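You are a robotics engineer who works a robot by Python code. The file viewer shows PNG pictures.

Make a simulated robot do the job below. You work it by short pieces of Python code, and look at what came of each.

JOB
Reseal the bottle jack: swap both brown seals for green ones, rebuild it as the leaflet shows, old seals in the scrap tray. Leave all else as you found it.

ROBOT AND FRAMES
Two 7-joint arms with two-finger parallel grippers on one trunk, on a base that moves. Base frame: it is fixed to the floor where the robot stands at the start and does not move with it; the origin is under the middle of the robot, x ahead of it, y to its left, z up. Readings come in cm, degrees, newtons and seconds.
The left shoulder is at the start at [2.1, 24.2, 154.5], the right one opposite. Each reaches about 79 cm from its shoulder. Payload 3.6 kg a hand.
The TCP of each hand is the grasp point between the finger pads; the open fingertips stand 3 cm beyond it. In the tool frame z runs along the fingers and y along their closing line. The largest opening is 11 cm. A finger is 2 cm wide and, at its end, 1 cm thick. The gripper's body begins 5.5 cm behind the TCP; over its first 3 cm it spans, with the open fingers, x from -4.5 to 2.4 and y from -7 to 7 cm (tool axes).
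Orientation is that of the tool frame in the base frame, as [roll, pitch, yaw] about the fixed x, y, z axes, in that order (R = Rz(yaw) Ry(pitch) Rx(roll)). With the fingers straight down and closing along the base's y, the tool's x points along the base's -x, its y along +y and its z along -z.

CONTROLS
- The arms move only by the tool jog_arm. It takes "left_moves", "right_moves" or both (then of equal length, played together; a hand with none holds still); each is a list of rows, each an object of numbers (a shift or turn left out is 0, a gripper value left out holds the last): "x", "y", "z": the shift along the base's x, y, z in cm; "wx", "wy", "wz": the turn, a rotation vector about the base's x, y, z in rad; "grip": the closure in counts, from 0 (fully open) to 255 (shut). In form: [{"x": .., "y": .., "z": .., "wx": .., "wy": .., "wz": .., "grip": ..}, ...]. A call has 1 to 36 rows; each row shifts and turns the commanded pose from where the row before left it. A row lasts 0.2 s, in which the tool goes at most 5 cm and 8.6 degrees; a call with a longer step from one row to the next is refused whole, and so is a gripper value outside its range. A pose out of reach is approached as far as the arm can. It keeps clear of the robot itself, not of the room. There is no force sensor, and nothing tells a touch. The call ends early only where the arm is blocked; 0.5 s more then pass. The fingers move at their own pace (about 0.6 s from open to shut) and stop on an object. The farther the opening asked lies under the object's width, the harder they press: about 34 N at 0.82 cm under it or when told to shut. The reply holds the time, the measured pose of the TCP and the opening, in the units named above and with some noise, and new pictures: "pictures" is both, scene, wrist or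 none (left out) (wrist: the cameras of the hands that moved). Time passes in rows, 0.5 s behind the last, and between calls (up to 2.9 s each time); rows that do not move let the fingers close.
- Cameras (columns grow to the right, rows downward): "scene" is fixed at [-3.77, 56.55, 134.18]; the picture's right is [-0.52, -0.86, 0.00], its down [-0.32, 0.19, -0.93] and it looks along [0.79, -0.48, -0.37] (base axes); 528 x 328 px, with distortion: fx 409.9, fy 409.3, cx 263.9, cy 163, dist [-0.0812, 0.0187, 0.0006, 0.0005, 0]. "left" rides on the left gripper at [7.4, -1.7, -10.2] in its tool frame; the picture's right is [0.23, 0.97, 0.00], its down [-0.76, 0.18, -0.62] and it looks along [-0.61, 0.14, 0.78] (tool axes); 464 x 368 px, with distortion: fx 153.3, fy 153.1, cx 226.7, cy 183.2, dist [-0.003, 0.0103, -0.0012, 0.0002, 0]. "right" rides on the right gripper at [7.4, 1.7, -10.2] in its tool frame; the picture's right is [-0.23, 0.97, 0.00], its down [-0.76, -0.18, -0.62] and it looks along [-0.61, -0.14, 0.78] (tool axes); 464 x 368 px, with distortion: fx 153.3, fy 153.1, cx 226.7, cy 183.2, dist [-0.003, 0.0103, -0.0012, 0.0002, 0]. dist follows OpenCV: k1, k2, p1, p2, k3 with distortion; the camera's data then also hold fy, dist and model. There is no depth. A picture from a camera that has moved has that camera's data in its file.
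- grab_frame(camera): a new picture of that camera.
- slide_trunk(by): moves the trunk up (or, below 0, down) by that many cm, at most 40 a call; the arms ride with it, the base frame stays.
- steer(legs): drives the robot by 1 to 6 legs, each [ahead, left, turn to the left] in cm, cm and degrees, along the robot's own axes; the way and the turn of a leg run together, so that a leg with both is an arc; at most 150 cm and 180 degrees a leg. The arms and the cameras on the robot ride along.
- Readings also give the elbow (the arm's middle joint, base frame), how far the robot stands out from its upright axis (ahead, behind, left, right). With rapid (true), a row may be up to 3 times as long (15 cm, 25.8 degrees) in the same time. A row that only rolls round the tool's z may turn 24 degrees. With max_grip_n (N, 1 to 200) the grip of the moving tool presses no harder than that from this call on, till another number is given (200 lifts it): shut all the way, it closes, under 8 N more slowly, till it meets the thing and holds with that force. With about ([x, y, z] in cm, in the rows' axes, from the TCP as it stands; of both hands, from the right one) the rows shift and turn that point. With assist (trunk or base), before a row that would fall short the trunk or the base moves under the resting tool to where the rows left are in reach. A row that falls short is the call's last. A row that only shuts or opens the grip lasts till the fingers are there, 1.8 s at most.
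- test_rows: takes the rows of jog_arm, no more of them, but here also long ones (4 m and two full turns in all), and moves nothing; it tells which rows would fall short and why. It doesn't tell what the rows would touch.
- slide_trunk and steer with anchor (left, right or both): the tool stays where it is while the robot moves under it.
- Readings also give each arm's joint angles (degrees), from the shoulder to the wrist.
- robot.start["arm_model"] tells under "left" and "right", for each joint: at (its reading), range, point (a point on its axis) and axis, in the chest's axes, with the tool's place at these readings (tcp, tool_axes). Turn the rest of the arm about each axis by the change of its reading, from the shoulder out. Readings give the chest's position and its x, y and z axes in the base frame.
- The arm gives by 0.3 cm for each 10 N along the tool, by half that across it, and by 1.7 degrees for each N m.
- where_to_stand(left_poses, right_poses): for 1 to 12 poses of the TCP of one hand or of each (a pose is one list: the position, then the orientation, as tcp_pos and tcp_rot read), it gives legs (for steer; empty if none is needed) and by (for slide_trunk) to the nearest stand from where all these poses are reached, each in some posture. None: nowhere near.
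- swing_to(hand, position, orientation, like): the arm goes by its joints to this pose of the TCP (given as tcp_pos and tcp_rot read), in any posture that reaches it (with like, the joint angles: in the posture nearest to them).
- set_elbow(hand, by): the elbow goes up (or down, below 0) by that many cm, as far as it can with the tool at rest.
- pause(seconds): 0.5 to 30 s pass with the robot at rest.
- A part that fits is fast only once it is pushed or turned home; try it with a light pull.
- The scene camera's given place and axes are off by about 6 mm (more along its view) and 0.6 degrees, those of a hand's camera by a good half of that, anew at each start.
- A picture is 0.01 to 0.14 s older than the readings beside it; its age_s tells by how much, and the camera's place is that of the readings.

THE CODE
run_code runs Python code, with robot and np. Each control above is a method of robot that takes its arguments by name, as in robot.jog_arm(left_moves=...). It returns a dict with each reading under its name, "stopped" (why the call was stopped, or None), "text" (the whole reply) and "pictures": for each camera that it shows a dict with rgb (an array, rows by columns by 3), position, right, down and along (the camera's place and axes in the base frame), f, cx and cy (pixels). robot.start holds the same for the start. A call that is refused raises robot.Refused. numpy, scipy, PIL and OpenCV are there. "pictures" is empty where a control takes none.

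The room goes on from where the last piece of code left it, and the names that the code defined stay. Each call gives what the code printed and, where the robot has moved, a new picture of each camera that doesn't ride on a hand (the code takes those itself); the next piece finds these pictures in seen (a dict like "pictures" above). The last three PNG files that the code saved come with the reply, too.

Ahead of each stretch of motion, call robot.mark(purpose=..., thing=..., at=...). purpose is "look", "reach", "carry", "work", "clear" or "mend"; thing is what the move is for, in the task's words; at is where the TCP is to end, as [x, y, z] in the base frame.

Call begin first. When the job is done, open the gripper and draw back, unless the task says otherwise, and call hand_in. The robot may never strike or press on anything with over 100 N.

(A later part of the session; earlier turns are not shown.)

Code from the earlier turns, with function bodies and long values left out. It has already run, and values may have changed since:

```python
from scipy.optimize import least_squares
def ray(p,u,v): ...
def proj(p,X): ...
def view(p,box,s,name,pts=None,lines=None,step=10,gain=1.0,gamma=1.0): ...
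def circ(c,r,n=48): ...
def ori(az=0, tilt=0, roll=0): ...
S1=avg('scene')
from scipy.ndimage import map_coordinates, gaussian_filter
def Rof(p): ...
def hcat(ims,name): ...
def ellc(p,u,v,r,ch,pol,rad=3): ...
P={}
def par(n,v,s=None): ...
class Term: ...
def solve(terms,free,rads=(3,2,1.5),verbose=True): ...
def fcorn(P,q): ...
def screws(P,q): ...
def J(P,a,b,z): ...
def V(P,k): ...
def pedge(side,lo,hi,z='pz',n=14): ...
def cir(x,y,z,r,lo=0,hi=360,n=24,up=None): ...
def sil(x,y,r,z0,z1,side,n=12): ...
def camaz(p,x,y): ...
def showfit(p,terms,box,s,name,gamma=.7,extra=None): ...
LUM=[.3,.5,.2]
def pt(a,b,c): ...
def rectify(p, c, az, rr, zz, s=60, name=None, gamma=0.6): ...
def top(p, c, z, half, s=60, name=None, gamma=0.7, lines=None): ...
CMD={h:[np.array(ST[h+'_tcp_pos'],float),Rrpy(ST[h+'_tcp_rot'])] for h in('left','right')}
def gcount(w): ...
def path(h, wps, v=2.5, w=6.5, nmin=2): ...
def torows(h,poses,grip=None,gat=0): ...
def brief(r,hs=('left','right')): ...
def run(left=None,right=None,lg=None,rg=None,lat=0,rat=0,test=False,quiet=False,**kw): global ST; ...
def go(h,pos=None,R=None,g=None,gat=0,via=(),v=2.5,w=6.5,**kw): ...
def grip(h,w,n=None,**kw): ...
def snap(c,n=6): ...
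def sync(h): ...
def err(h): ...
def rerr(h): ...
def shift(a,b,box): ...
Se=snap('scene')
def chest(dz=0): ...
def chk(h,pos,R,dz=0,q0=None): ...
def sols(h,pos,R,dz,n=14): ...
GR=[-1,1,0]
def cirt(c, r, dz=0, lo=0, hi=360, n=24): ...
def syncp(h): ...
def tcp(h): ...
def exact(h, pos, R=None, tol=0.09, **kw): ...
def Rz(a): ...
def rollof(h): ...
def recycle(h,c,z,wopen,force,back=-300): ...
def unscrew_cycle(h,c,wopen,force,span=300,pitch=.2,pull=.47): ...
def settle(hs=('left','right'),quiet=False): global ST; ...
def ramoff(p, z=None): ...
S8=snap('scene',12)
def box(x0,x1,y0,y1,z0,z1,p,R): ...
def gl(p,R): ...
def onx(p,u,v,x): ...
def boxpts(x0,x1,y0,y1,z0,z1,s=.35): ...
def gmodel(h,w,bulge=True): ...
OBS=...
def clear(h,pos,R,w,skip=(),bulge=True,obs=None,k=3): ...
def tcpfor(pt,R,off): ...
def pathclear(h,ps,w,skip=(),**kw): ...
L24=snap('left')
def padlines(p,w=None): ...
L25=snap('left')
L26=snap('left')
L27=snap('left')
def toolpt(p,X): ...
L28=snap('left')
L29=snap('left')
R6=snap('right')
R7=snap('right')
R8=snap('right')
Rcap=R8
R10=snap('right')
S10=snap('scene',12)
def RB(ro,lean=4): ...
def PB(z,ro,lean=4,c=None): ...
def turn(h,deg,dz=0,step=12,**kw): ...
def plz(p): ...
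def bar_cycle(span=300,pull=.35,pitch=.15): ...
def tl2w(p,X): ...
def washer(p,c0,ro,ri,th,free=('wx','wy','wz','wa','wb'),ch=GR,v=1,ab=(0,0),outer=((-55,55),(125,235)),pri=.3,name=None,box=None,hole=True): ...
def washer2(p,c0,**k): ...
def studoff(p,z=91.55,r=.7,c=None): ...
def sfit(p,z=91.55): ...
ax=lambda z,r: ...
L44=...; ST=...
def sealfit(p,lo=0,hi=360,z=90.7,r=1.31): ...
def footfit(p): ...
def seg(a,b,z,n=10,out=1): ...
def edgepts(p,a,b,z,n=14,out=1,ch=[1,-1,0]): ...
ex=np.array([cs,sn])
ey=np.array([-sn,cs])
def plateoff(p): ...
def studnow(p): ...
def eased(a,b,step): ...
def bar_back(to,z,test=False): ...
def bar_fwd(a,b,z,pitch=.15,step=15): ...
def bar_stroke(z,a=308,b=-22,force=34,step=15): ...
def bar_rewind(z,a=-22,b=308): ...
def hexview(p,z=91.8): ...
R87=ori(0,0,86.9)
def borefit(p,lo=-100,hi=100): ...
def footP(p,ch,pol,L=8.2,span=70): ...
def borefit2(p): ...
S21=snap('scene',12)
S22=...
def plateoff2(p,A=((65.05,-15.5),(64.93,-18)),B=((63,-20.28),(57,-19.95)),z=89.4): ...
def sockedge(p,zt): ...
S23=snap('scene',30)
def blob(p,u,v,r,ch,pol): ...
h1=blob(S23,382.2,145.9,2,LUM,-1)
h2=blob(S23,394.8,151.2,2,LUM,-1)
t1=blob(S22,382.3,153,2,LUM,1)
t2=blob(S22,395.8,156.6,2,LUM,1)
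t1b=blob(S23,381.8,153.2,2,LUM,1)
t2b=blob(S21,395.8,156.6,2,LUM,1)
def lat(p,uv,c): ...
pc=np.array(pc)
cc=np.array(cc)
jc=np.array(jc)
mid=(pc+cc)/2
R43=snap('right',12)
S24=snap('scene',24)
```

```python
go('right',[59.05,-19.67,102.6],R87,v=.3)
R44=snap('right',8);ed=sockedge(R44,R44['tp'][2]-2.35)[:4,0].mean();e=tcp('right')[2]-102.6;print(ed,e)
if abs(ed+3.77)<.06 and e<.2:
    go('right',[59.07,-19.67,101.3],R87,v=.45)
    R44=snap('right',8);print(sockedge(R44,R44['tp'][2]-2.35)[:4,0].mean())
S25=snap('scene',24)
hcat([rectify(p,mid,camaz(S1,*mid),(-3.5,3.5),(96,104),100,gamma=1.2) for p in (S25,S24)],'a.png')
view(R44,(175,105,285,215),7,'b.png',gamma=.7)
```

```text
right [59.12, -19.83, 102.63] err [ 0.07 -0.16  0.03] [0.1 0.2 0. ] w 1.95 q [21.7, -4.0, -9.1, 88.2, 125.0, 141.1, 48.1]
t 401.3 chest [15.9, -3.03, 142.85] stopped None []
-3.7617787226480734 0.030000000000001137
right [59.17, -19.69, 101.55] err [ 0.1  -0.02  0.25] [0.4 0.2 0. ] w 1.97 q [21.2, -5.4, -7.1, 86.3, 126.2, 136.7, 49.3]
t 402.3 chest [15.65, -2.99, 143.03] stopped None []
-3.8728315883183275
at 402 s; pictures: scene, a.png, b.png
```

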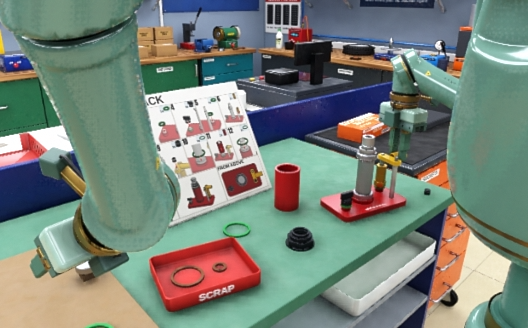

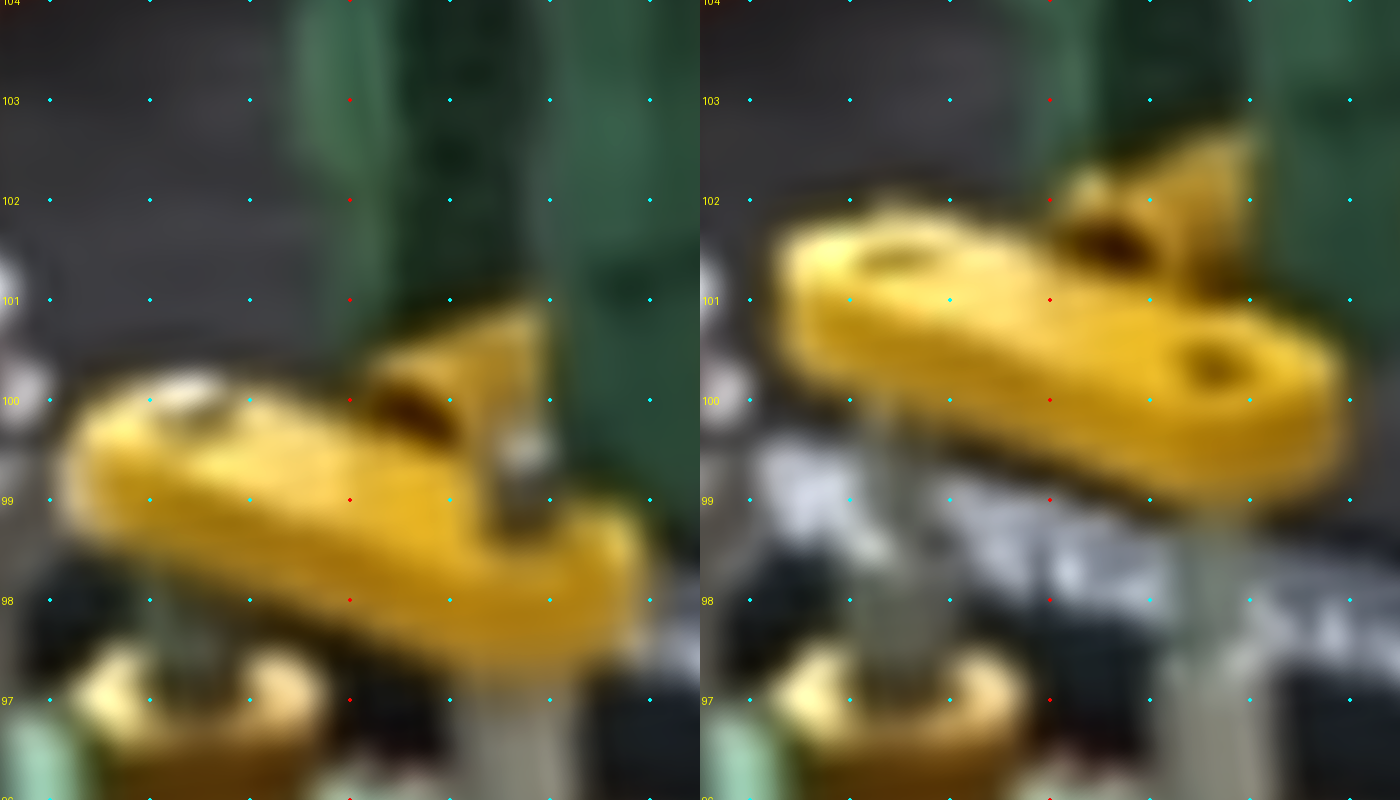

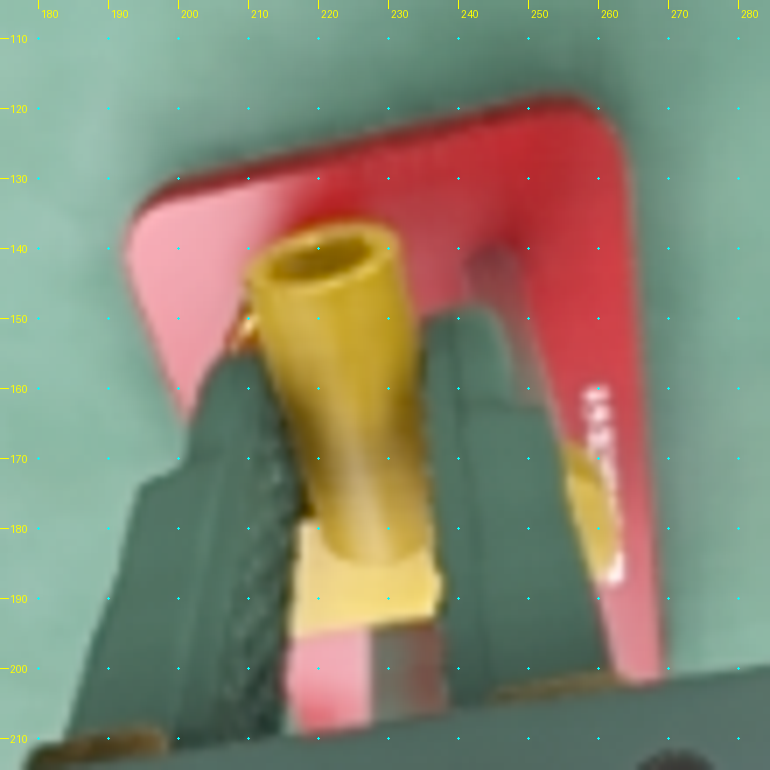

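```python
robot.mark(purpose='reach',thing='black cap',at=[55.6,-29.15,91.06])
run(right=[(np.array([59.1,-19.68,101.5]),R87)]*2,rg=3.3,quiet=True)
R145=ori(0,0,143)
ps=path('right',[([58.95,-23.2,102.0],R87),([57.5,-27.5,100.0],ori(0,0,105)),([55.6,-29.1,94.0],R145)],v=2.4,w=8)
t=run(right=ps+[(np.array([55.6,-29.1,91.0]),R145)],test=True)
if 'every row' in t:
    run(right=ps);settle(('right',))
    R45=snap('right',10);S26=snap('scene',24)
    hcat([rectify(p,mid,camaz(S1,*mid),(-3.5,5.5),(95,103),80,gamma=.9) for p in (S26,Se)],'a.png')
    view(R45,(165,100,285,210),7,'b.png',gamma=.7,lines=[circ([55.6,-29.15,89.45],.78)])
    for n in ('R5','R6','R7','R8','Rcap','Rcapb'): print(n,globals()[n]['tp'])
    hcat([view(p,(195,130,255,195),6,None,gamma=.7) for p in (R6,R7,R8,Rcap)],'c.png')
```

```text
12 rows: every row is in reach
right [55.51, -29.2, 93.97] err [-0.09 -0.1  -0.03] [-0.1 -0.1  0. ] w 3.35 q [12.1, 4.0, -1.2, 84.7, 144.2, 118.0, -2.0]
t 405.9 chest [15.7, -2.9, 143.05] stopped None []
right [55.53, -29.17, 93.94] err [-0.07 -0.07 -0.06] [-0.  0.  0.] w 3.35 q [12.2, 4.0, -1.2, 84.6, 144.3, 117.9, -2.1]
t 406.4 chest [15.7, -2.91, 143.05] stopped None []
R5 [ 57.16 -16.94 102.27]
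R6 [ 57.18 -16.88 102.33]
R7 [ 57.04 -17.03 102.84]
R8 [ 57.12 -16.87 105.03]
Rcap [ 57.12 -16.87 105.03]
Rcapb [ 55.6  -29.07  94.92]
at 406 s; pictures: scene, a.png, b.png, c.png
```

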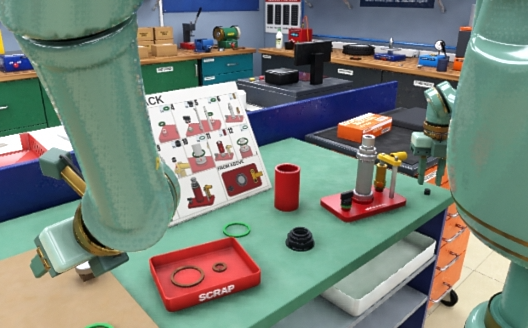

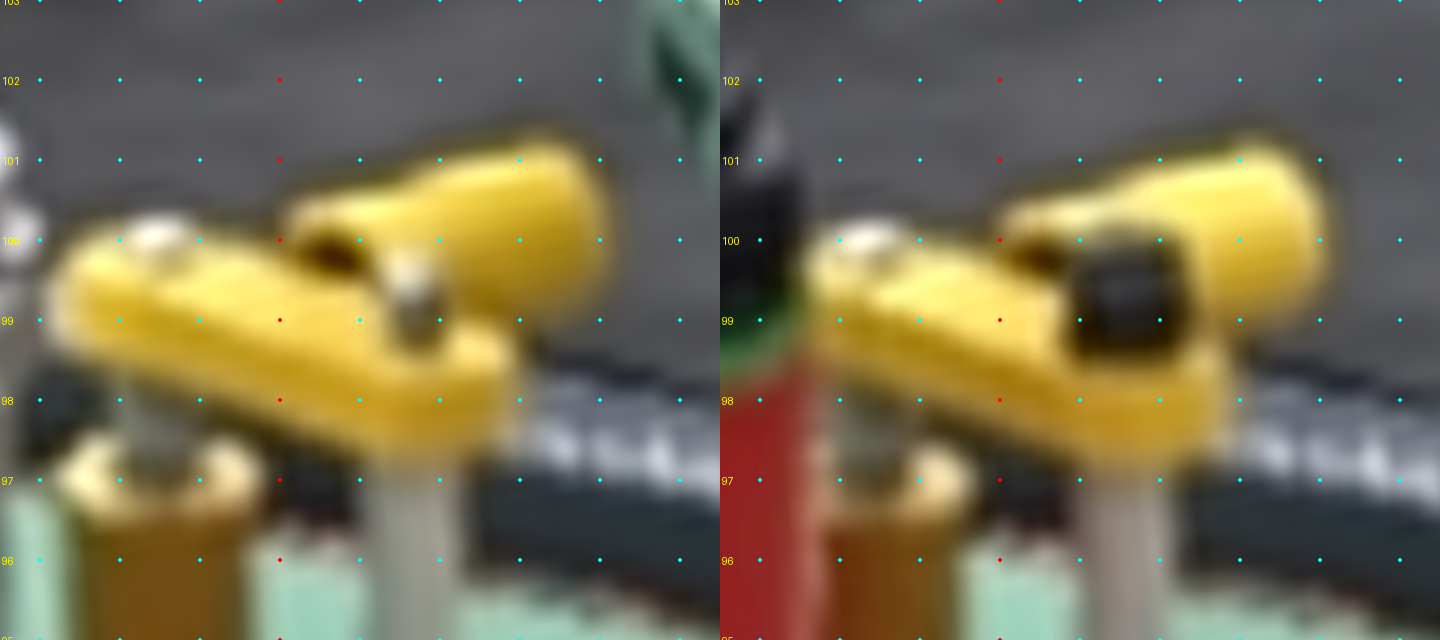

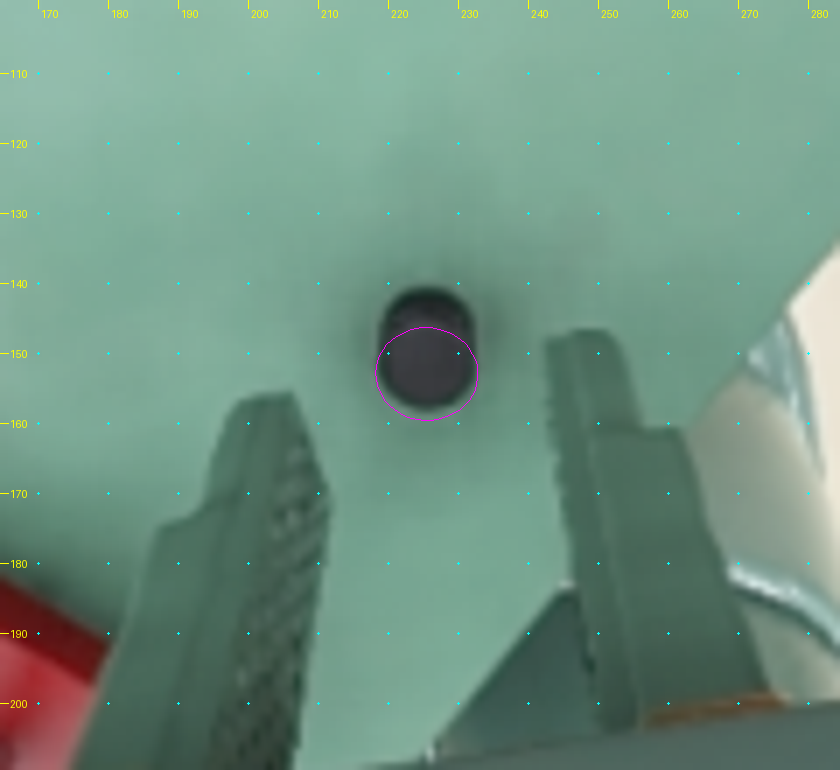

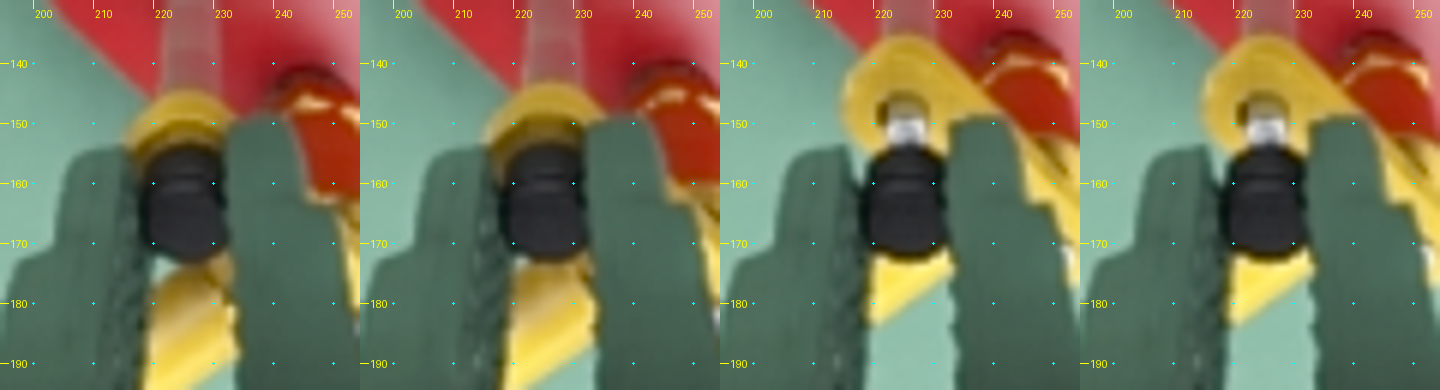

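```python
def capfit(p,c,zb,free=('ux','uy'),v=1):
    par('ux',c[0]);par('uy',c[1]);par('uz',zb);par('uz2',zb+1.3);par('ur',.77);a=camaz(p,*c)
    T=[Term(p,cir('ux','uy','uz','ur',a-70,a+70,14),ch=LUM,pol=1),Term(p,cir('ux','uy','uz2','ur',a+110,a+250,14),ch=LUM,pol=1)]
    solve(T,list(free),(3,2,1.5),v);return np.array([P['ux'],P['uy']])
capfit(R45,[55.6,-29.15],87.9,('ux','uy','ur','uz2'))
cp=capfit(R45,[55.6,-29.15],87.9)
go('right',[cp[0]+.05,cp[1]+.05,91.2],R145,v=1.2)
R46=snap('right',8);c2=capfit(R46,cp,87.9);print(toolpt(R46,[*c2,87.9]))
if np.abs(toolpt(R46,[*c2,87.9])[:2]).max()<.3:
    grip('right',0,34);R47=snap('right',10)
    hcat([view(p,(195,130,255,195),8,None,gamma=.7) for p in (R46,R47,R6)],'c.png')
```

```text
ux=55.60(0.03), uy=-29.14(0.04), ur=0.77(0.03), uz2=89.14(0.15)
ux=55.61(0.01), uy=-29.16(0.01)
right [55.67, -29.2, 91.16] err [ 0.01 -0.09 -0.04] [-0.  0.  0.] w 3.35 q [12.7, 1.6, 1.5, 78.4, 145.7, 109.9, -0.4]
t 407.4 chest [15.72, -2.92, 143.05] stopped None []
ux=55.65(0.01), uy=-29.15(0.01)
[-0.04617404 -0.0231486   3.26      ]
right [55.66, -29.21, 91.14] err [ 0.   -0.1  -0.06] [-0.1  0.1  0. ] w 1.46 q [12.7, 1.6, 1.5, 78.4, 145.7, 109.8, -0.4]
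t 408.0 chest [15.71, -2.92, 143.05] stopped None []
at 408 s; pictures: scene, c.png
```

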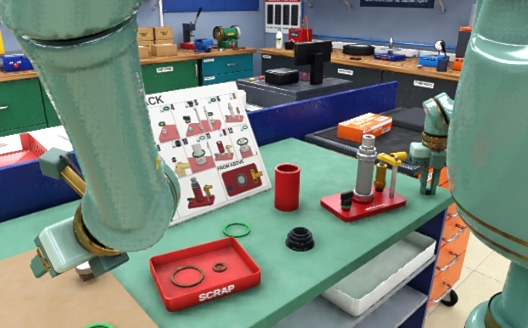

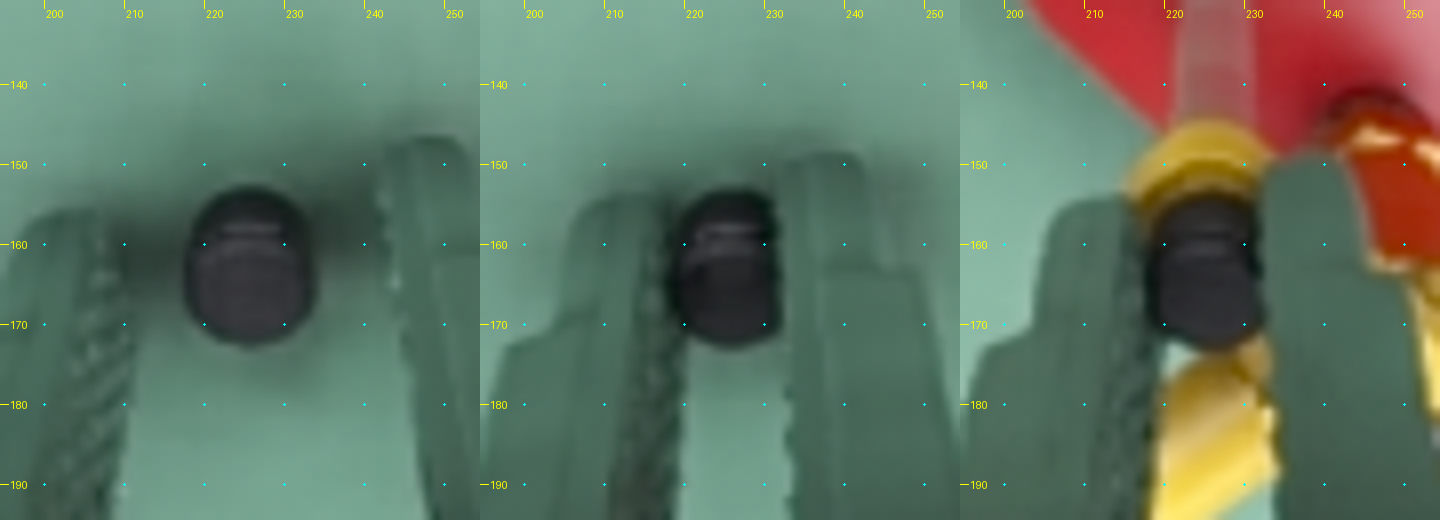

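```python
robot.mark(purpose='carry',thing='black cap',at=[57.1,-16.9,102.35])
ps=path('right',[([55.7,-28.0,99.5],R145),([56.2,-23.5,105.2],R145),([57.1,-16.8,105.4],R145)],v=2.8)
print(pathclear('right',ps,1.5))
t=run(right=ps+[(np.array([57.1,-16.8,102.0]),R145)],test=True)
if 'every row' in t:
    run(right=ps);settle(('right',))
    R48=snap('right',12);S27=snap('scene',24)
    view(R48,(195,115,255,185),12,'a.png',gamma=.7,lines=[circ([*cc,100.15],.35),circ([*pc,99.55],.35)])
    hcat([rectify(p,cc,camaz(S1,*cc),(-3.5,3.5),(97,105),80,gamma=.9) for p in (S27,)],'b.png')
```

```text
[((1.39, 'fing', 'floor'), 0), ((2.21, 'fing', 'pin'), 8), ((2.28, 'fing', 'pin'), 9)]
11 rows: every row is in reach
right [57.16, -16.82, 105.26] err [ 0.06 -0.02 -0.14] [ 0.1 -0.1  0. ] w 1.46 q [23.6, 4.0, -23.4, 94.8, 131.0, 150.7, 0.6]
t 410.5 chest [15.71, -2.89, 143.08] stopped None []
right [57.14, -16.84, 105.23] err [ 0.04 -0.04 -0.17] [0. 0. 0.] w 1.46 q [23.5, 4.0, -23.4, 94.9, 131.2, 150.6, 0.6]
t 411.0 chest [15.71, -2.9, 143.09] stopped None []
at 411 s; pictures: scene, a.png, b.png
```

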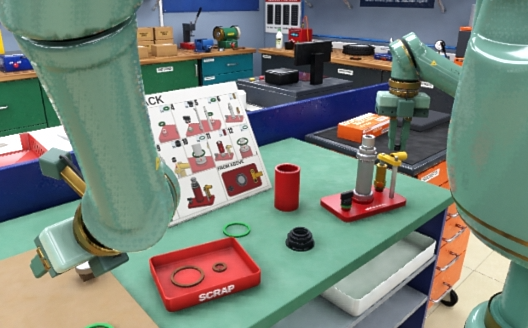

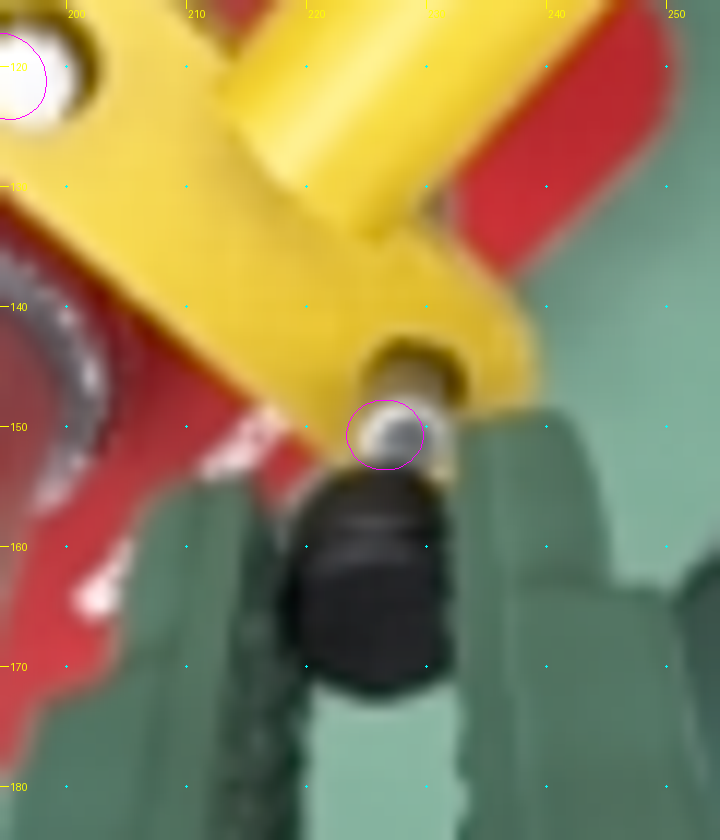

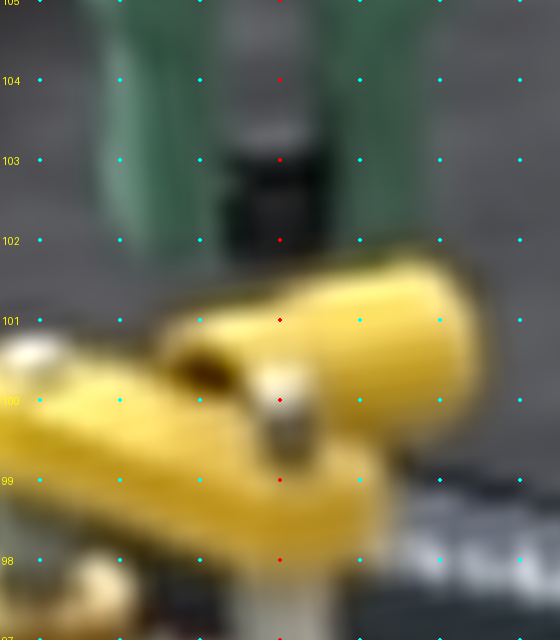

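```python
p=R48;a=camaz(p,*cc)
par('ux',cc[0]-.08);par('uy',cc[1]-.1);par('uz',100.15)
solve([Term(p,cir('ux','uy','uz',.37,a-100,a+100,14),ch=[0,0,1],pol=-1)],['ux','uy'],(2,1.5),2);pin=np.array([P['ux'],P['uy']])
par('ux',cc[0]-.08);par('uy',cc[1]-.1);par('uz',99.1)
solve([Term(p,cir('ux','uy','uz',.43,a-90,a+90,14),ch=LUM,pol=1)],['ux','uy'],(3,2,1.5),2);hole=np.array([P['ux'],P['uy']])
cb=tl2w(p,[0,0,3.24]);c47=capfit(R47,R47['tp'][:2],87.9);print('cap in tool',toolpt(R47,[*c47,87.9]),'axis now',cb)
print(pin,hole,plateoff2(p),pin-cb[:2])
view(p,(212,135,242,175),20,'a.png',gamma=.7,lines=[circ([*pin,100.15],.37),circ([*hole,99.1],.43),circ(cb,.77),circ(cb+[0,0,1.3],.77)],step=5)
```

```text
ux=56.96(0.02), uy=-17.01(0.02)
:14/-0.19/0.26
ux=56.96(0.02), uy=-17.10(0.02)
:14/-0.17/0.30
ux=55.63(0.02), uy=-29.16(0.02)
cap in tool [-0.0570764  -0.02930299  3.23995379] axis now [ 57.14 -16.84 101.99]
[ 56.95597882 -17.00737566] [ 56.95888574 -17.09684048] [ 3.35482742 -3.22153132] [-0.18402118 -0.16737566]
at 411 s; pictures: a.png
```

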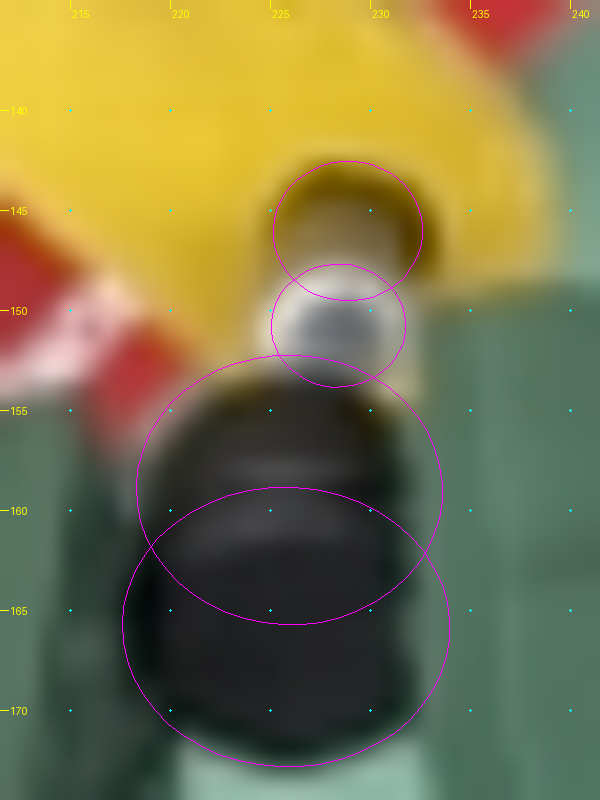

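```python
def ppin(p):
    par('ux',pc[0]-.1);par('uy',pc[1]-.12);par('uz',99.55)
    solve([Term(p,cir('ux','uy','uz',.37),ch=[0,0,1],pol=-1)],['ux','uy'],(3,2,1.5),0);return np.array([P['ux'],P['uy']])
CO=np.array([-.04,-.01,3.24])
pp48=ppin(R48);print(pp48)
go('right',[56.97,-17.0,103.75],R145,v=.7);settle(('right',))
R49=snap('right',12);S28=snap('scene',24)
print(ppin(R49),'pin',pin+ppin(R49)-pp48,'by plate',pin+(plateoff2(R49)-plateoff2(R48))@np.array([ex,ey]),'cap',tl2w(R49,CO))
view(R49,(185,115,255,185),12,'a.png',gamma=.7,lines=[circ([*ppin(R49),99.55],.37)])
hcat([rectify(p,cc,camaz(S1,*cc),(-3.5,3.5),(97,105),80,gamma=.9) for p in (S28,)],'b.png')
```

```text
[ 61.31324029 -17.19893036]
right [57.05, -17.01, 103.62] err [ 0.08 -0.01 -0.13] [0. 0. 0.] w 1.46 q [21.5, 2.1, -20.9, 93.4, 131.5, 145.8, 1.3]
t 412.0 chest [15.71, -2.91, 143.09] stopped None []
right [57.04, -17.0, 103.63] err [ 0.07  0.   -0.12] [0. 0. 0.] w 1.46 q [21.5, 2.1, -21.0, 93.5, 131.5, 145.8, 1.3]
t 412.5 chest [15.71, -2.91, 143.09] stopped None []
[ 61.37831074 -17.16906068] pin [ 57.02104927 -16.97750598] by plate [ 57.01270396 -16.95794495] cap [ 57.01407273 -16.96794104 100.39      ]
at 413 s; pictures: scene, a.png, b.png
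```

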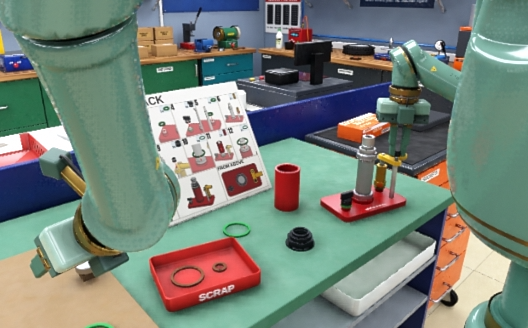

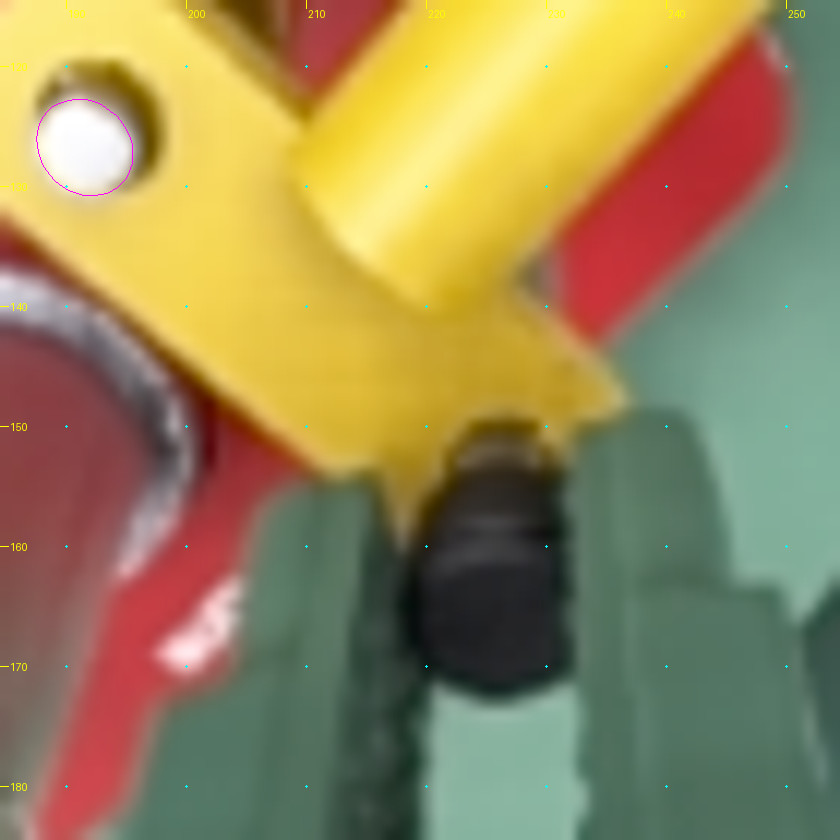

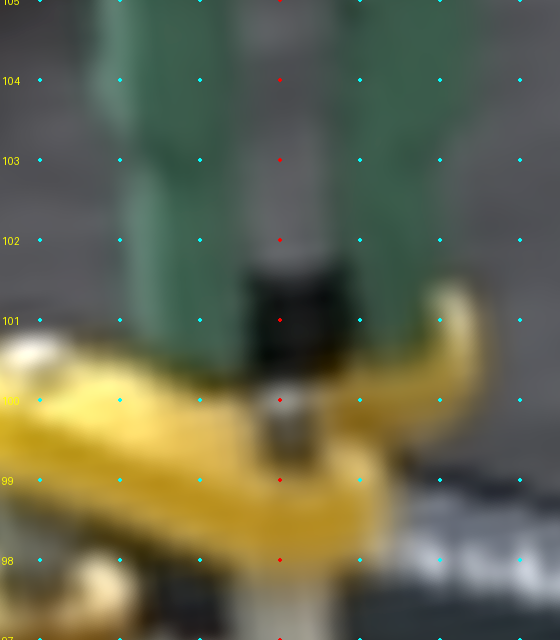

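```python
robot.mark(purpose='work',thing='black cap',at=[57.05,-17.0,102.3])
go('right',[56.99,-16.99,102.75],R145,v=.3)
R50=snap('right',8)
if tcp('right')[2]<103.05:
    go('right',[57.0,-16.99,101.75],R145,v=.3)
R51=snap('right',10);S29=snap('scene',24)
hcat([view(p,(195,130,255,195),8,None,gamma=.7) for p in (R49,R50,R51)],'a.png')
hcat([rectify(p,cc,camaz(S1,*cc),(-3.5,3.5),(97,105),80,gamma=.9) for p in (S29,Se)],'b.png')
```

```text
right [57.15, -16.94, 102.78] err [0.16 0.05 0.03] [ 0.1 -0.1  0. ] w 1.46 q [20.4, 0.9, -19.5, 92.4, 131.9, 142.7, 1.9]
t 413.8 chest [15.73, -2.88, 143.09] stopped None []
right [57.15, -16.94, 102.65] err [0.15 0.05 0.9 ] [ 0.3 -0.3  0. ] w 1.45 q [20.3, 0.2, -18.8, 91.7, 131.9, 141.3, 2.2]
t 415.1 chest [15.45, -2.99, 142.93] stopped None []
at 415 s; pictures: scene, a.png, b.png
```

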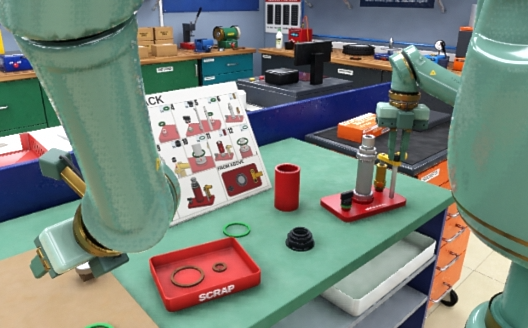

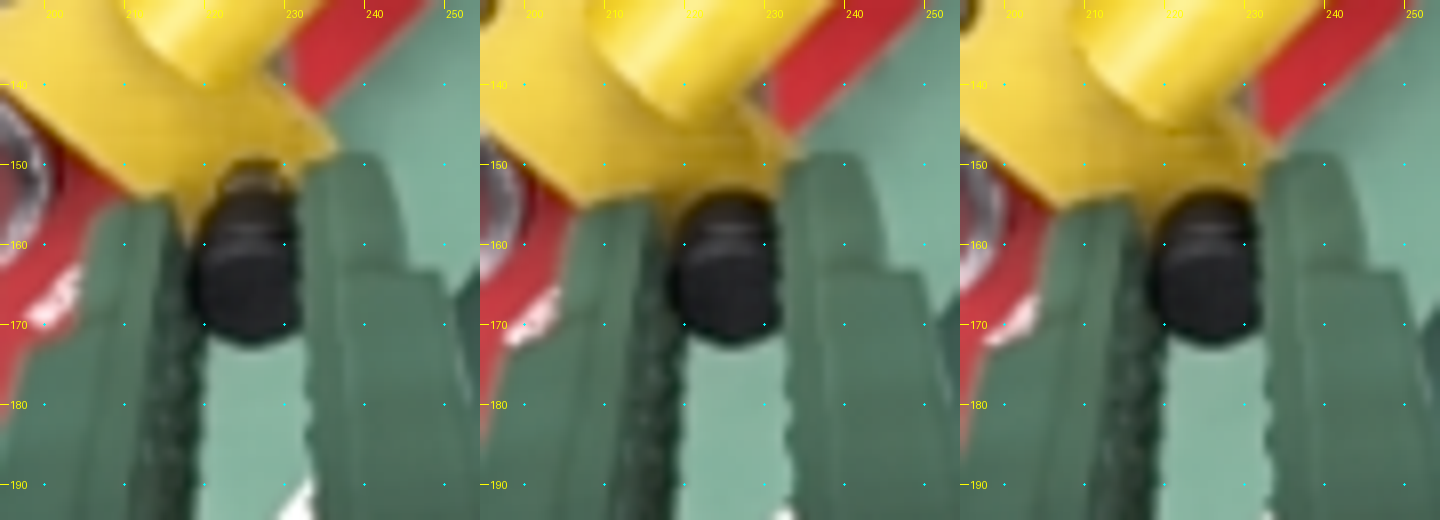

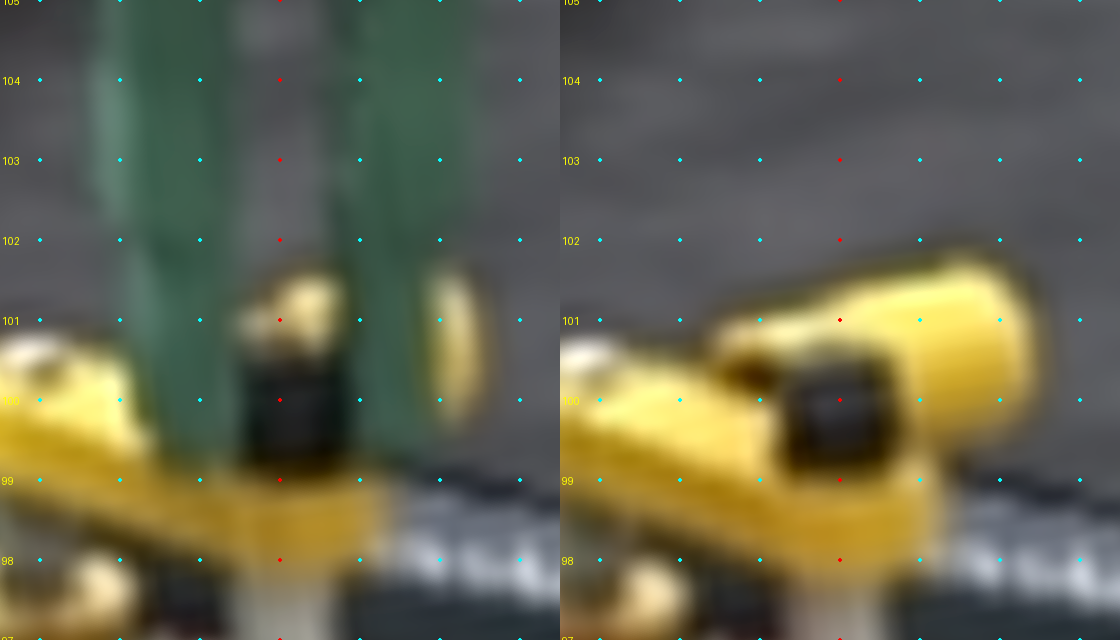

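```python
go('right',[57.05,-16.96,102.4],R145,v=.5)
R52=snap('right',8)
run(right=[tuple(CMD['right'])]*2,rg=0,max_grip_n=2.5)
go('right',[57.05,-16.96,103.1],R145,v=.3)
R53=snap('right',10);S30=snap('scene',24)
hcat([view(p,(195,130,255,195),8,None,gamma=.7) for p in (R51,R52,R53)],'a.png')
hcat([rectify(p,cc,camaz(S1,*cc),(-3.5,3.5),(97,105),80,gamma=.9) for p in (S30,Se)],'b.png')
```

```text
right [57.15, -16.94, 102.65] err [0.1  0.02 0.25] [ 0.2 -0.1 -0. ] w 1.45 q [20.3, 0.4, -19.0, 91.9, 131.8, 141.9, 1.9]
t 415.9 chest [15.66, -2.94, 142.99] stopped None []
right [57.16, -16.93, 102.62] err [0.11 0.03 0.22] [-0.1 -0.  -0.1] w 1.52 q [20.4, 0.4, -19.3, 91.7, 131.5, 142.0, 2.0]
t 416.5 chest [15.66, -2.94, 143.01] stopped None []
right [57.07, -17.04, 102.88] err [ 0.02 -0.08 -0.22] [ 0.2  0.1 -0. ] w 1.54 q [20.4, 0.8, -19.3, 92.6, 131.5, 143.2, 1.5]
t 417.7 chest [15.85, -2.95, 142.98] stopped None []
at 418 s; pictures: scene, a.png, b.png
```

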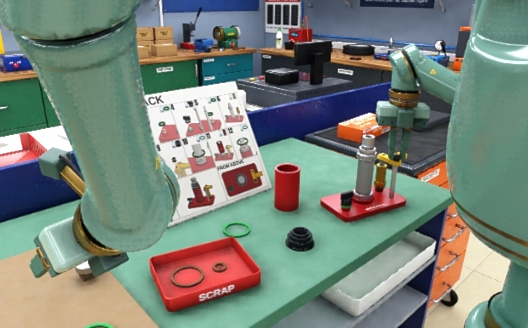

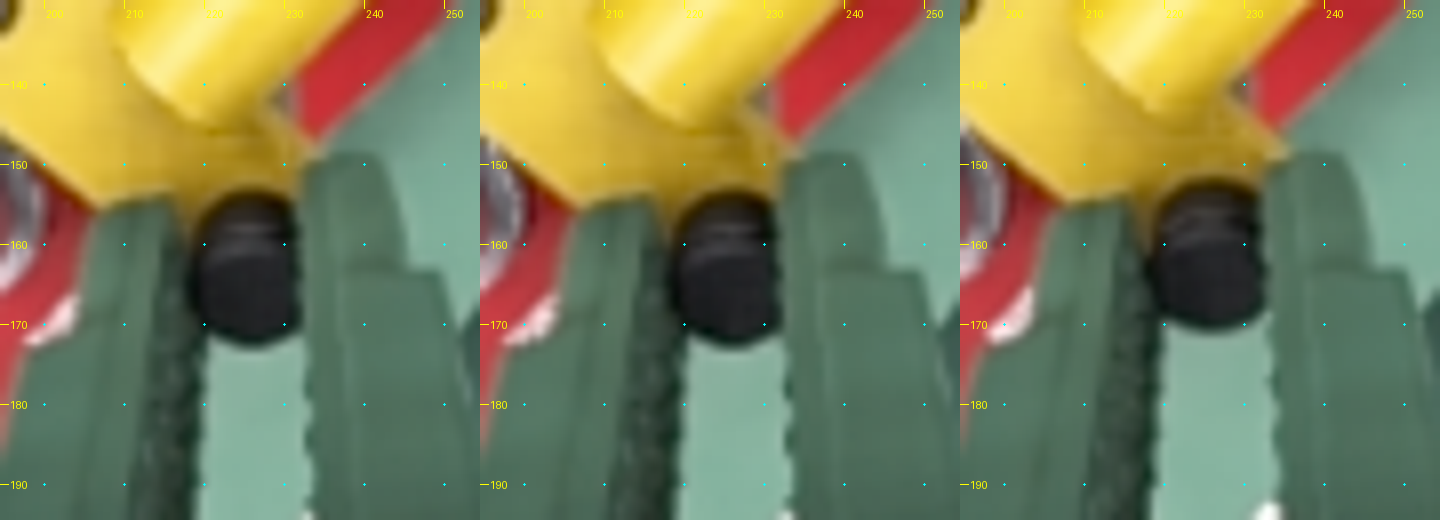

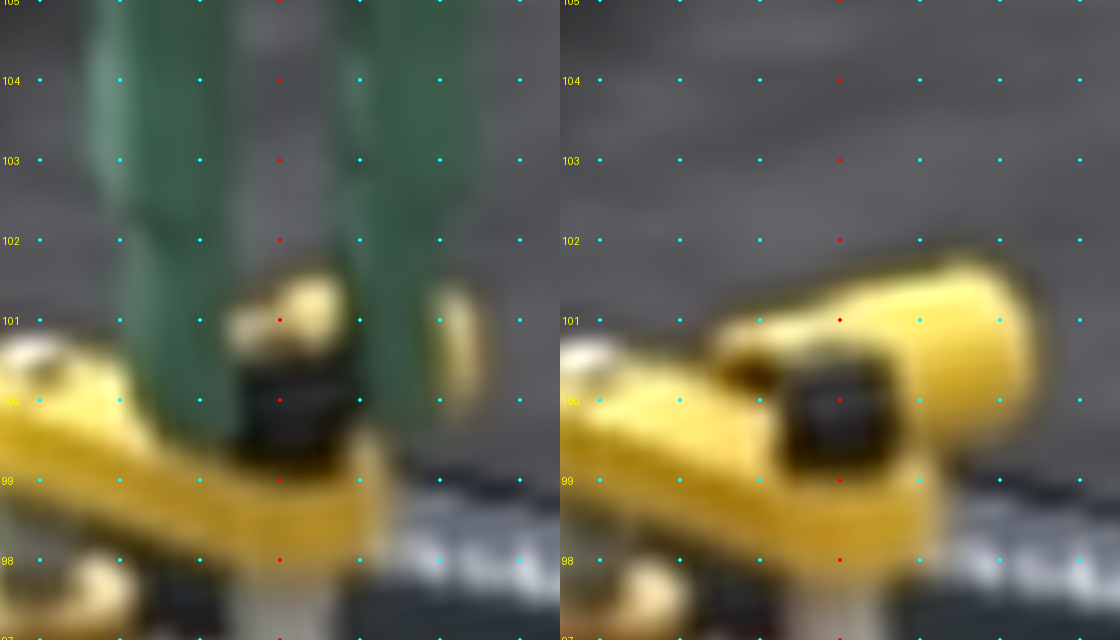

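```python
robot.mark(purpose='clear',thing='black cap',at=[54,-33,112])
grip('right',2.6,34,quiet=True)
ps=path('right',[([57.05,-17.2,106.0],R145),([55.5,-24,110],R145),([54,-34,112],R145)],v=3.2)
t=run(right=ps,test=True);print(chk('right',np.array([54,-34,103.]),R145,dz=-9))
if 'every row' in t:
    run(right=ps,rg=11,rat=3)
    S31=snap('scene',30)
    hcat([rectify(p,cc,camaz(S1,*cc),(-4.5,4),(88,102.5),60,gamma=.9) for p in (S31,S8,Se)],'b.png')
    print(CMD['left'][0],ST['left_tcp_pos'])
```

```text
9 rows: every row is in reach
(array([ 22. ,  36.3, -16.9, 111. , 156.9, 157.1,  -2.4]), 0.0, array([ 30., -45., 111.]))
right [53.93, -34.06, 112.15] err [-0.07 -0.06  0.15] [0.1 0.2 0. ] w 11.04 q [21.3, 34.3, -14.5, 111.3, 147.8, 164.7, -11.1]
t 420.6 chest [15.84, -3.01, 143.06] stopped None []
[ 45.15  55.01 105.35] [45.07, 54.82, 105.46]
at 421 s; pictures: scene, b.png
```

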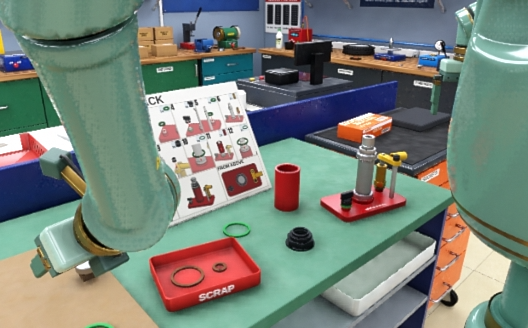

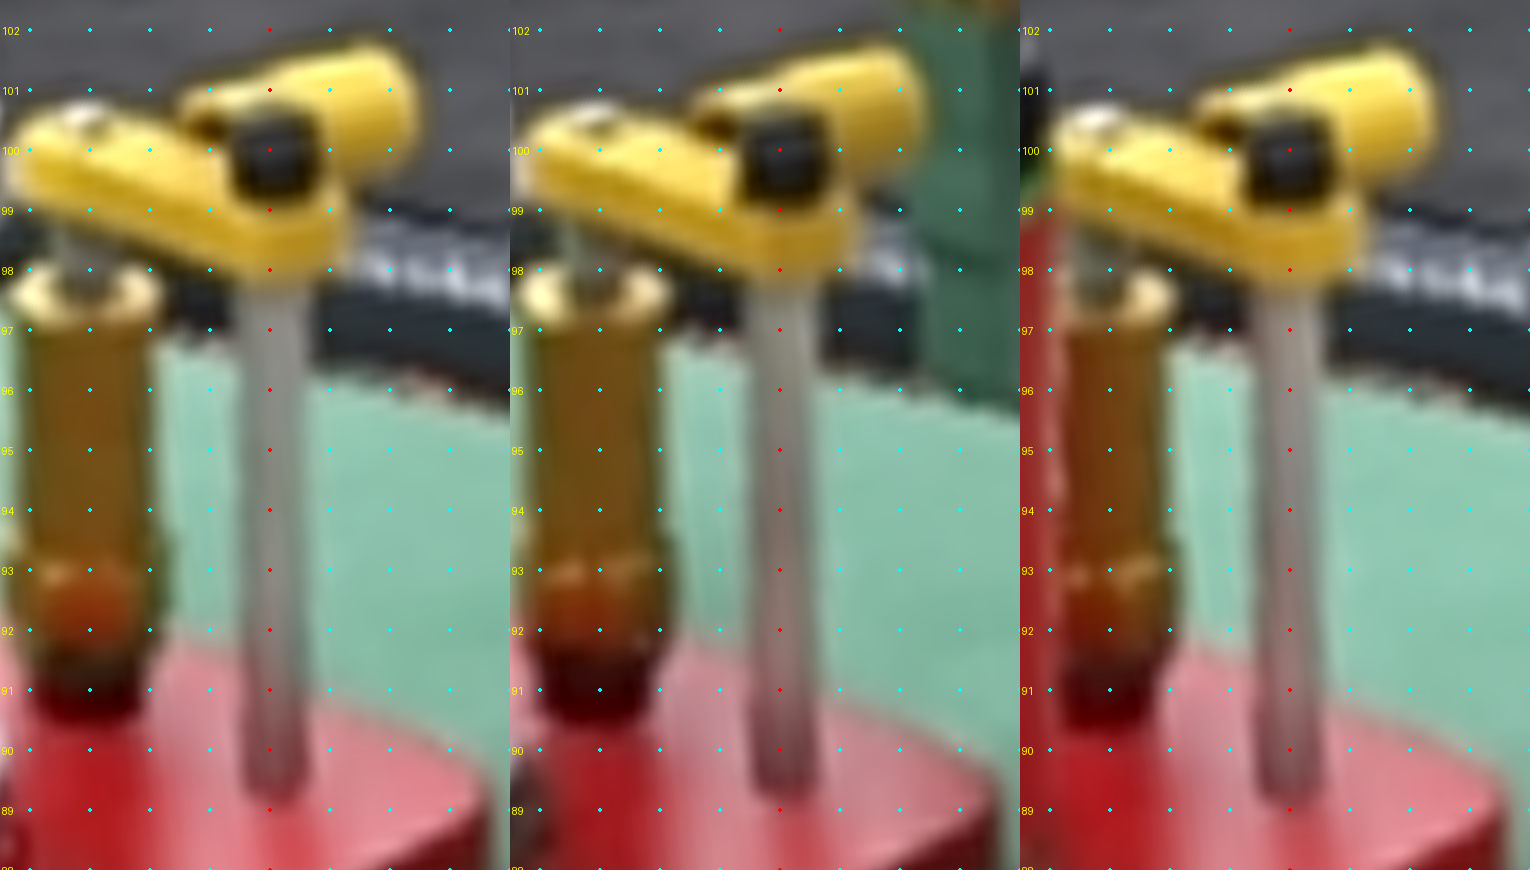

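```python
def prof(p,c,zz,rr=(-.4,.4),ch=LUM,s=50):
    az=camaz(S1,*c);n=np.array([-np.sin(np.radians(az)),np.cos(np.radians(az)),0]);r=np.linspace(*rr,9);z=np.arange(*zz,1/s)
    Rr,Zz=np.meshgrid(r,z);X=np.array([c[0],c[1],0])+Rr[...,None]*n+Zz[...,None]*[0,0,1]
    uv=proj(p,X.reshape(-1,3));F=p['f32']@np.array(ch,float)
    return z,map_coordinates(F,[uv[:,1],uv[:,0]],order=3).reshape(Rr.shape).mean(1)
def edges(p,c,zz,**k):
    z,f=prof(p,c,zz,**k);g=np.gradient(f);out=[]
    for sgn in (-1,1):
        h=np.clip(sgn*g,0,None);i=np.argmax(h);j=slice(max(i-14,0),i+15);w=h[j]**2;out.append(round(float((z[j]*w).sum()/w.sum()),3))
    return out
for n in ('S31','S30','S29','S8','Se','S9','S1'):
    p=globals()[n];print(n,'cap',edges(p,cc,(98.5,101.2),ch=[1,0,0]),'plate bottom',edges(p,cc,(97.2,98.6),ch=[1,0,-1]),'barrel top',edges(p,pc,(95.5,97.2),rr=(-1.1,-.7)))
```

```text
S31 cap [99.081, 100.755] plate bottom [98.561, 97.896] barrel top [96.888, 96.124]
S30 cap [98.987, 100.739] plate bottom [98.548, 97.892] barrel top [96.887, 96.127]
S29 cap [98.952, 100.755] plate bottom [98.543, 97.878] barrel top [96.88, 96.114]
S8 cap [99.016, 100.756] plate bottom [98.552, 97.884] barrel top [96.91, 96.069]
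Se cap [99.006, 100.681] plate bottom [98.541, 97.818] barrel top [96.921, 95.843]
S9 cap [100.772, 98.744] plate bottom [98.159, 97.322] barrel top [96.915, 95.552]
S1 cap [101.121, 100.687] plate bottom [98.537, 97.805] barrel top [96.919, 95.849]
at 421 s; pictures: none, as the robot has not moved
```

```python
OBS['cap']=(cc[0],cc[1],.8,99.1,100.5)
OBS['sock1']=(cc[0],cc[1],1.12,98.1,99.1);OBS['sock2']=(pc[0],pc[1],1.12,98.1,99.1);OBS['sock3']=(mid[0],mid[1],1.15,98.1,100.4);OBS['tube']=(59.1,-20.5,1.4,98.3,101.2)
robot.mark(purpose='reach',thing='big green seal',at=[45.2,54.9,91.7])
ST=robot.slide_trunk(by=-9);sync('right');syncp('left');brief(ST)
settle(('left',));syncp('left')
L45=snap('left',10)
for k,val in dict(ux=46.7,uy=55.4,uz=89.45,uo=3.0,ui=2.4).items():par(k,val)
def bigring(ps,free,v=2,ch=GR):
    T=[]
    for p in ps:
        a=camaz(p,P['ux'],P['uy'])
        T+=[Term(p,cir('ux','uy','uz','uo',a+75,a+285),ch=ch,pol=-1,name='o'),Term(p,cir('ux','uy','uz','ui',a-80,a+80,14),ch=ch,pol=1,name='i')]
    solve(T,free,(4,3,2,1.5),v);return np.array([P['ux'],P['uy'],P['uz']])
bigring([L45],['ux','uy','uo','ui']);g45=np.array([P['ux'],P['uy'],P['uz']])
view(L45,(150,110,310,230),6,'a.png',gamma=.7,lines=[circ(g45,P['uo']),circ(g45,P['ui'])])
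bigring([L44],['ux','uy','uo','ui'])
bigring([L44,L45],['ux','uy','uz','uo','ui'])
print(L24['tp'],L25['tp'],L26['tp'],L27['tp'],L28['tp'],L29['tp'])
```

```text
left [45.05, 54.85, 96.66] err [0. 0. 0.] [-0.  -0.   0.1] w 7.65 q [5.6, 96.5, -69.7, 107.5, -31.6, -44.8, -19.0]
right [54.03, -34.05, 103.12] err [0. 0. 0.] [0. 0. 0.] w 11.04 q [21.6, 35.4, -14.4, 113.4, 149.1, 164.4, -9.6]
t 422.2 chest [16.75, -2.96, 134.06] stopped None []
left [45.05, 54.78, 96.51] err [ 0.   -0.07 -0.15] [0.  0.1 0.3] w 7.65 q [5.6, 96.5, -69.8, 107.5, -31.6, -44.8, -19.0]
t 422.7 chest [16.78, -2.95, 134.05] stopped None []
ux=46.55(0.02), uy=54.83(0.01), uo=2.95(0.02), ui=2.42(0.02)
o:24/-0.00/0.06; i:14/0.00/0.08
ux=46.66(0.03), uy=54.98(0.02), uo=2.99(0.02), ui=2.39(0.03)
o:24/-0.00/0.05; i:14/0.00/0.06
ux=46.89(0.07), uy=54.84(0.02), uz=88.21(0.27), uo=3.14(0.05), ui=2.57(0.04)
o:24/0.12/0.46; i:14/0.34/0.45; o:24/-0.05/0.24; i:14/-0.14/0.23
[58.3  -9.96 92.24] [58.23 -9.94 92.24] [58.09 -9.84 94.42] [ 58.13  -9.83 100.98] [ 58.14  -9.9  104.06] [52.77 37.49 98.23]
at 423 s; pictures: scene, a.png
```

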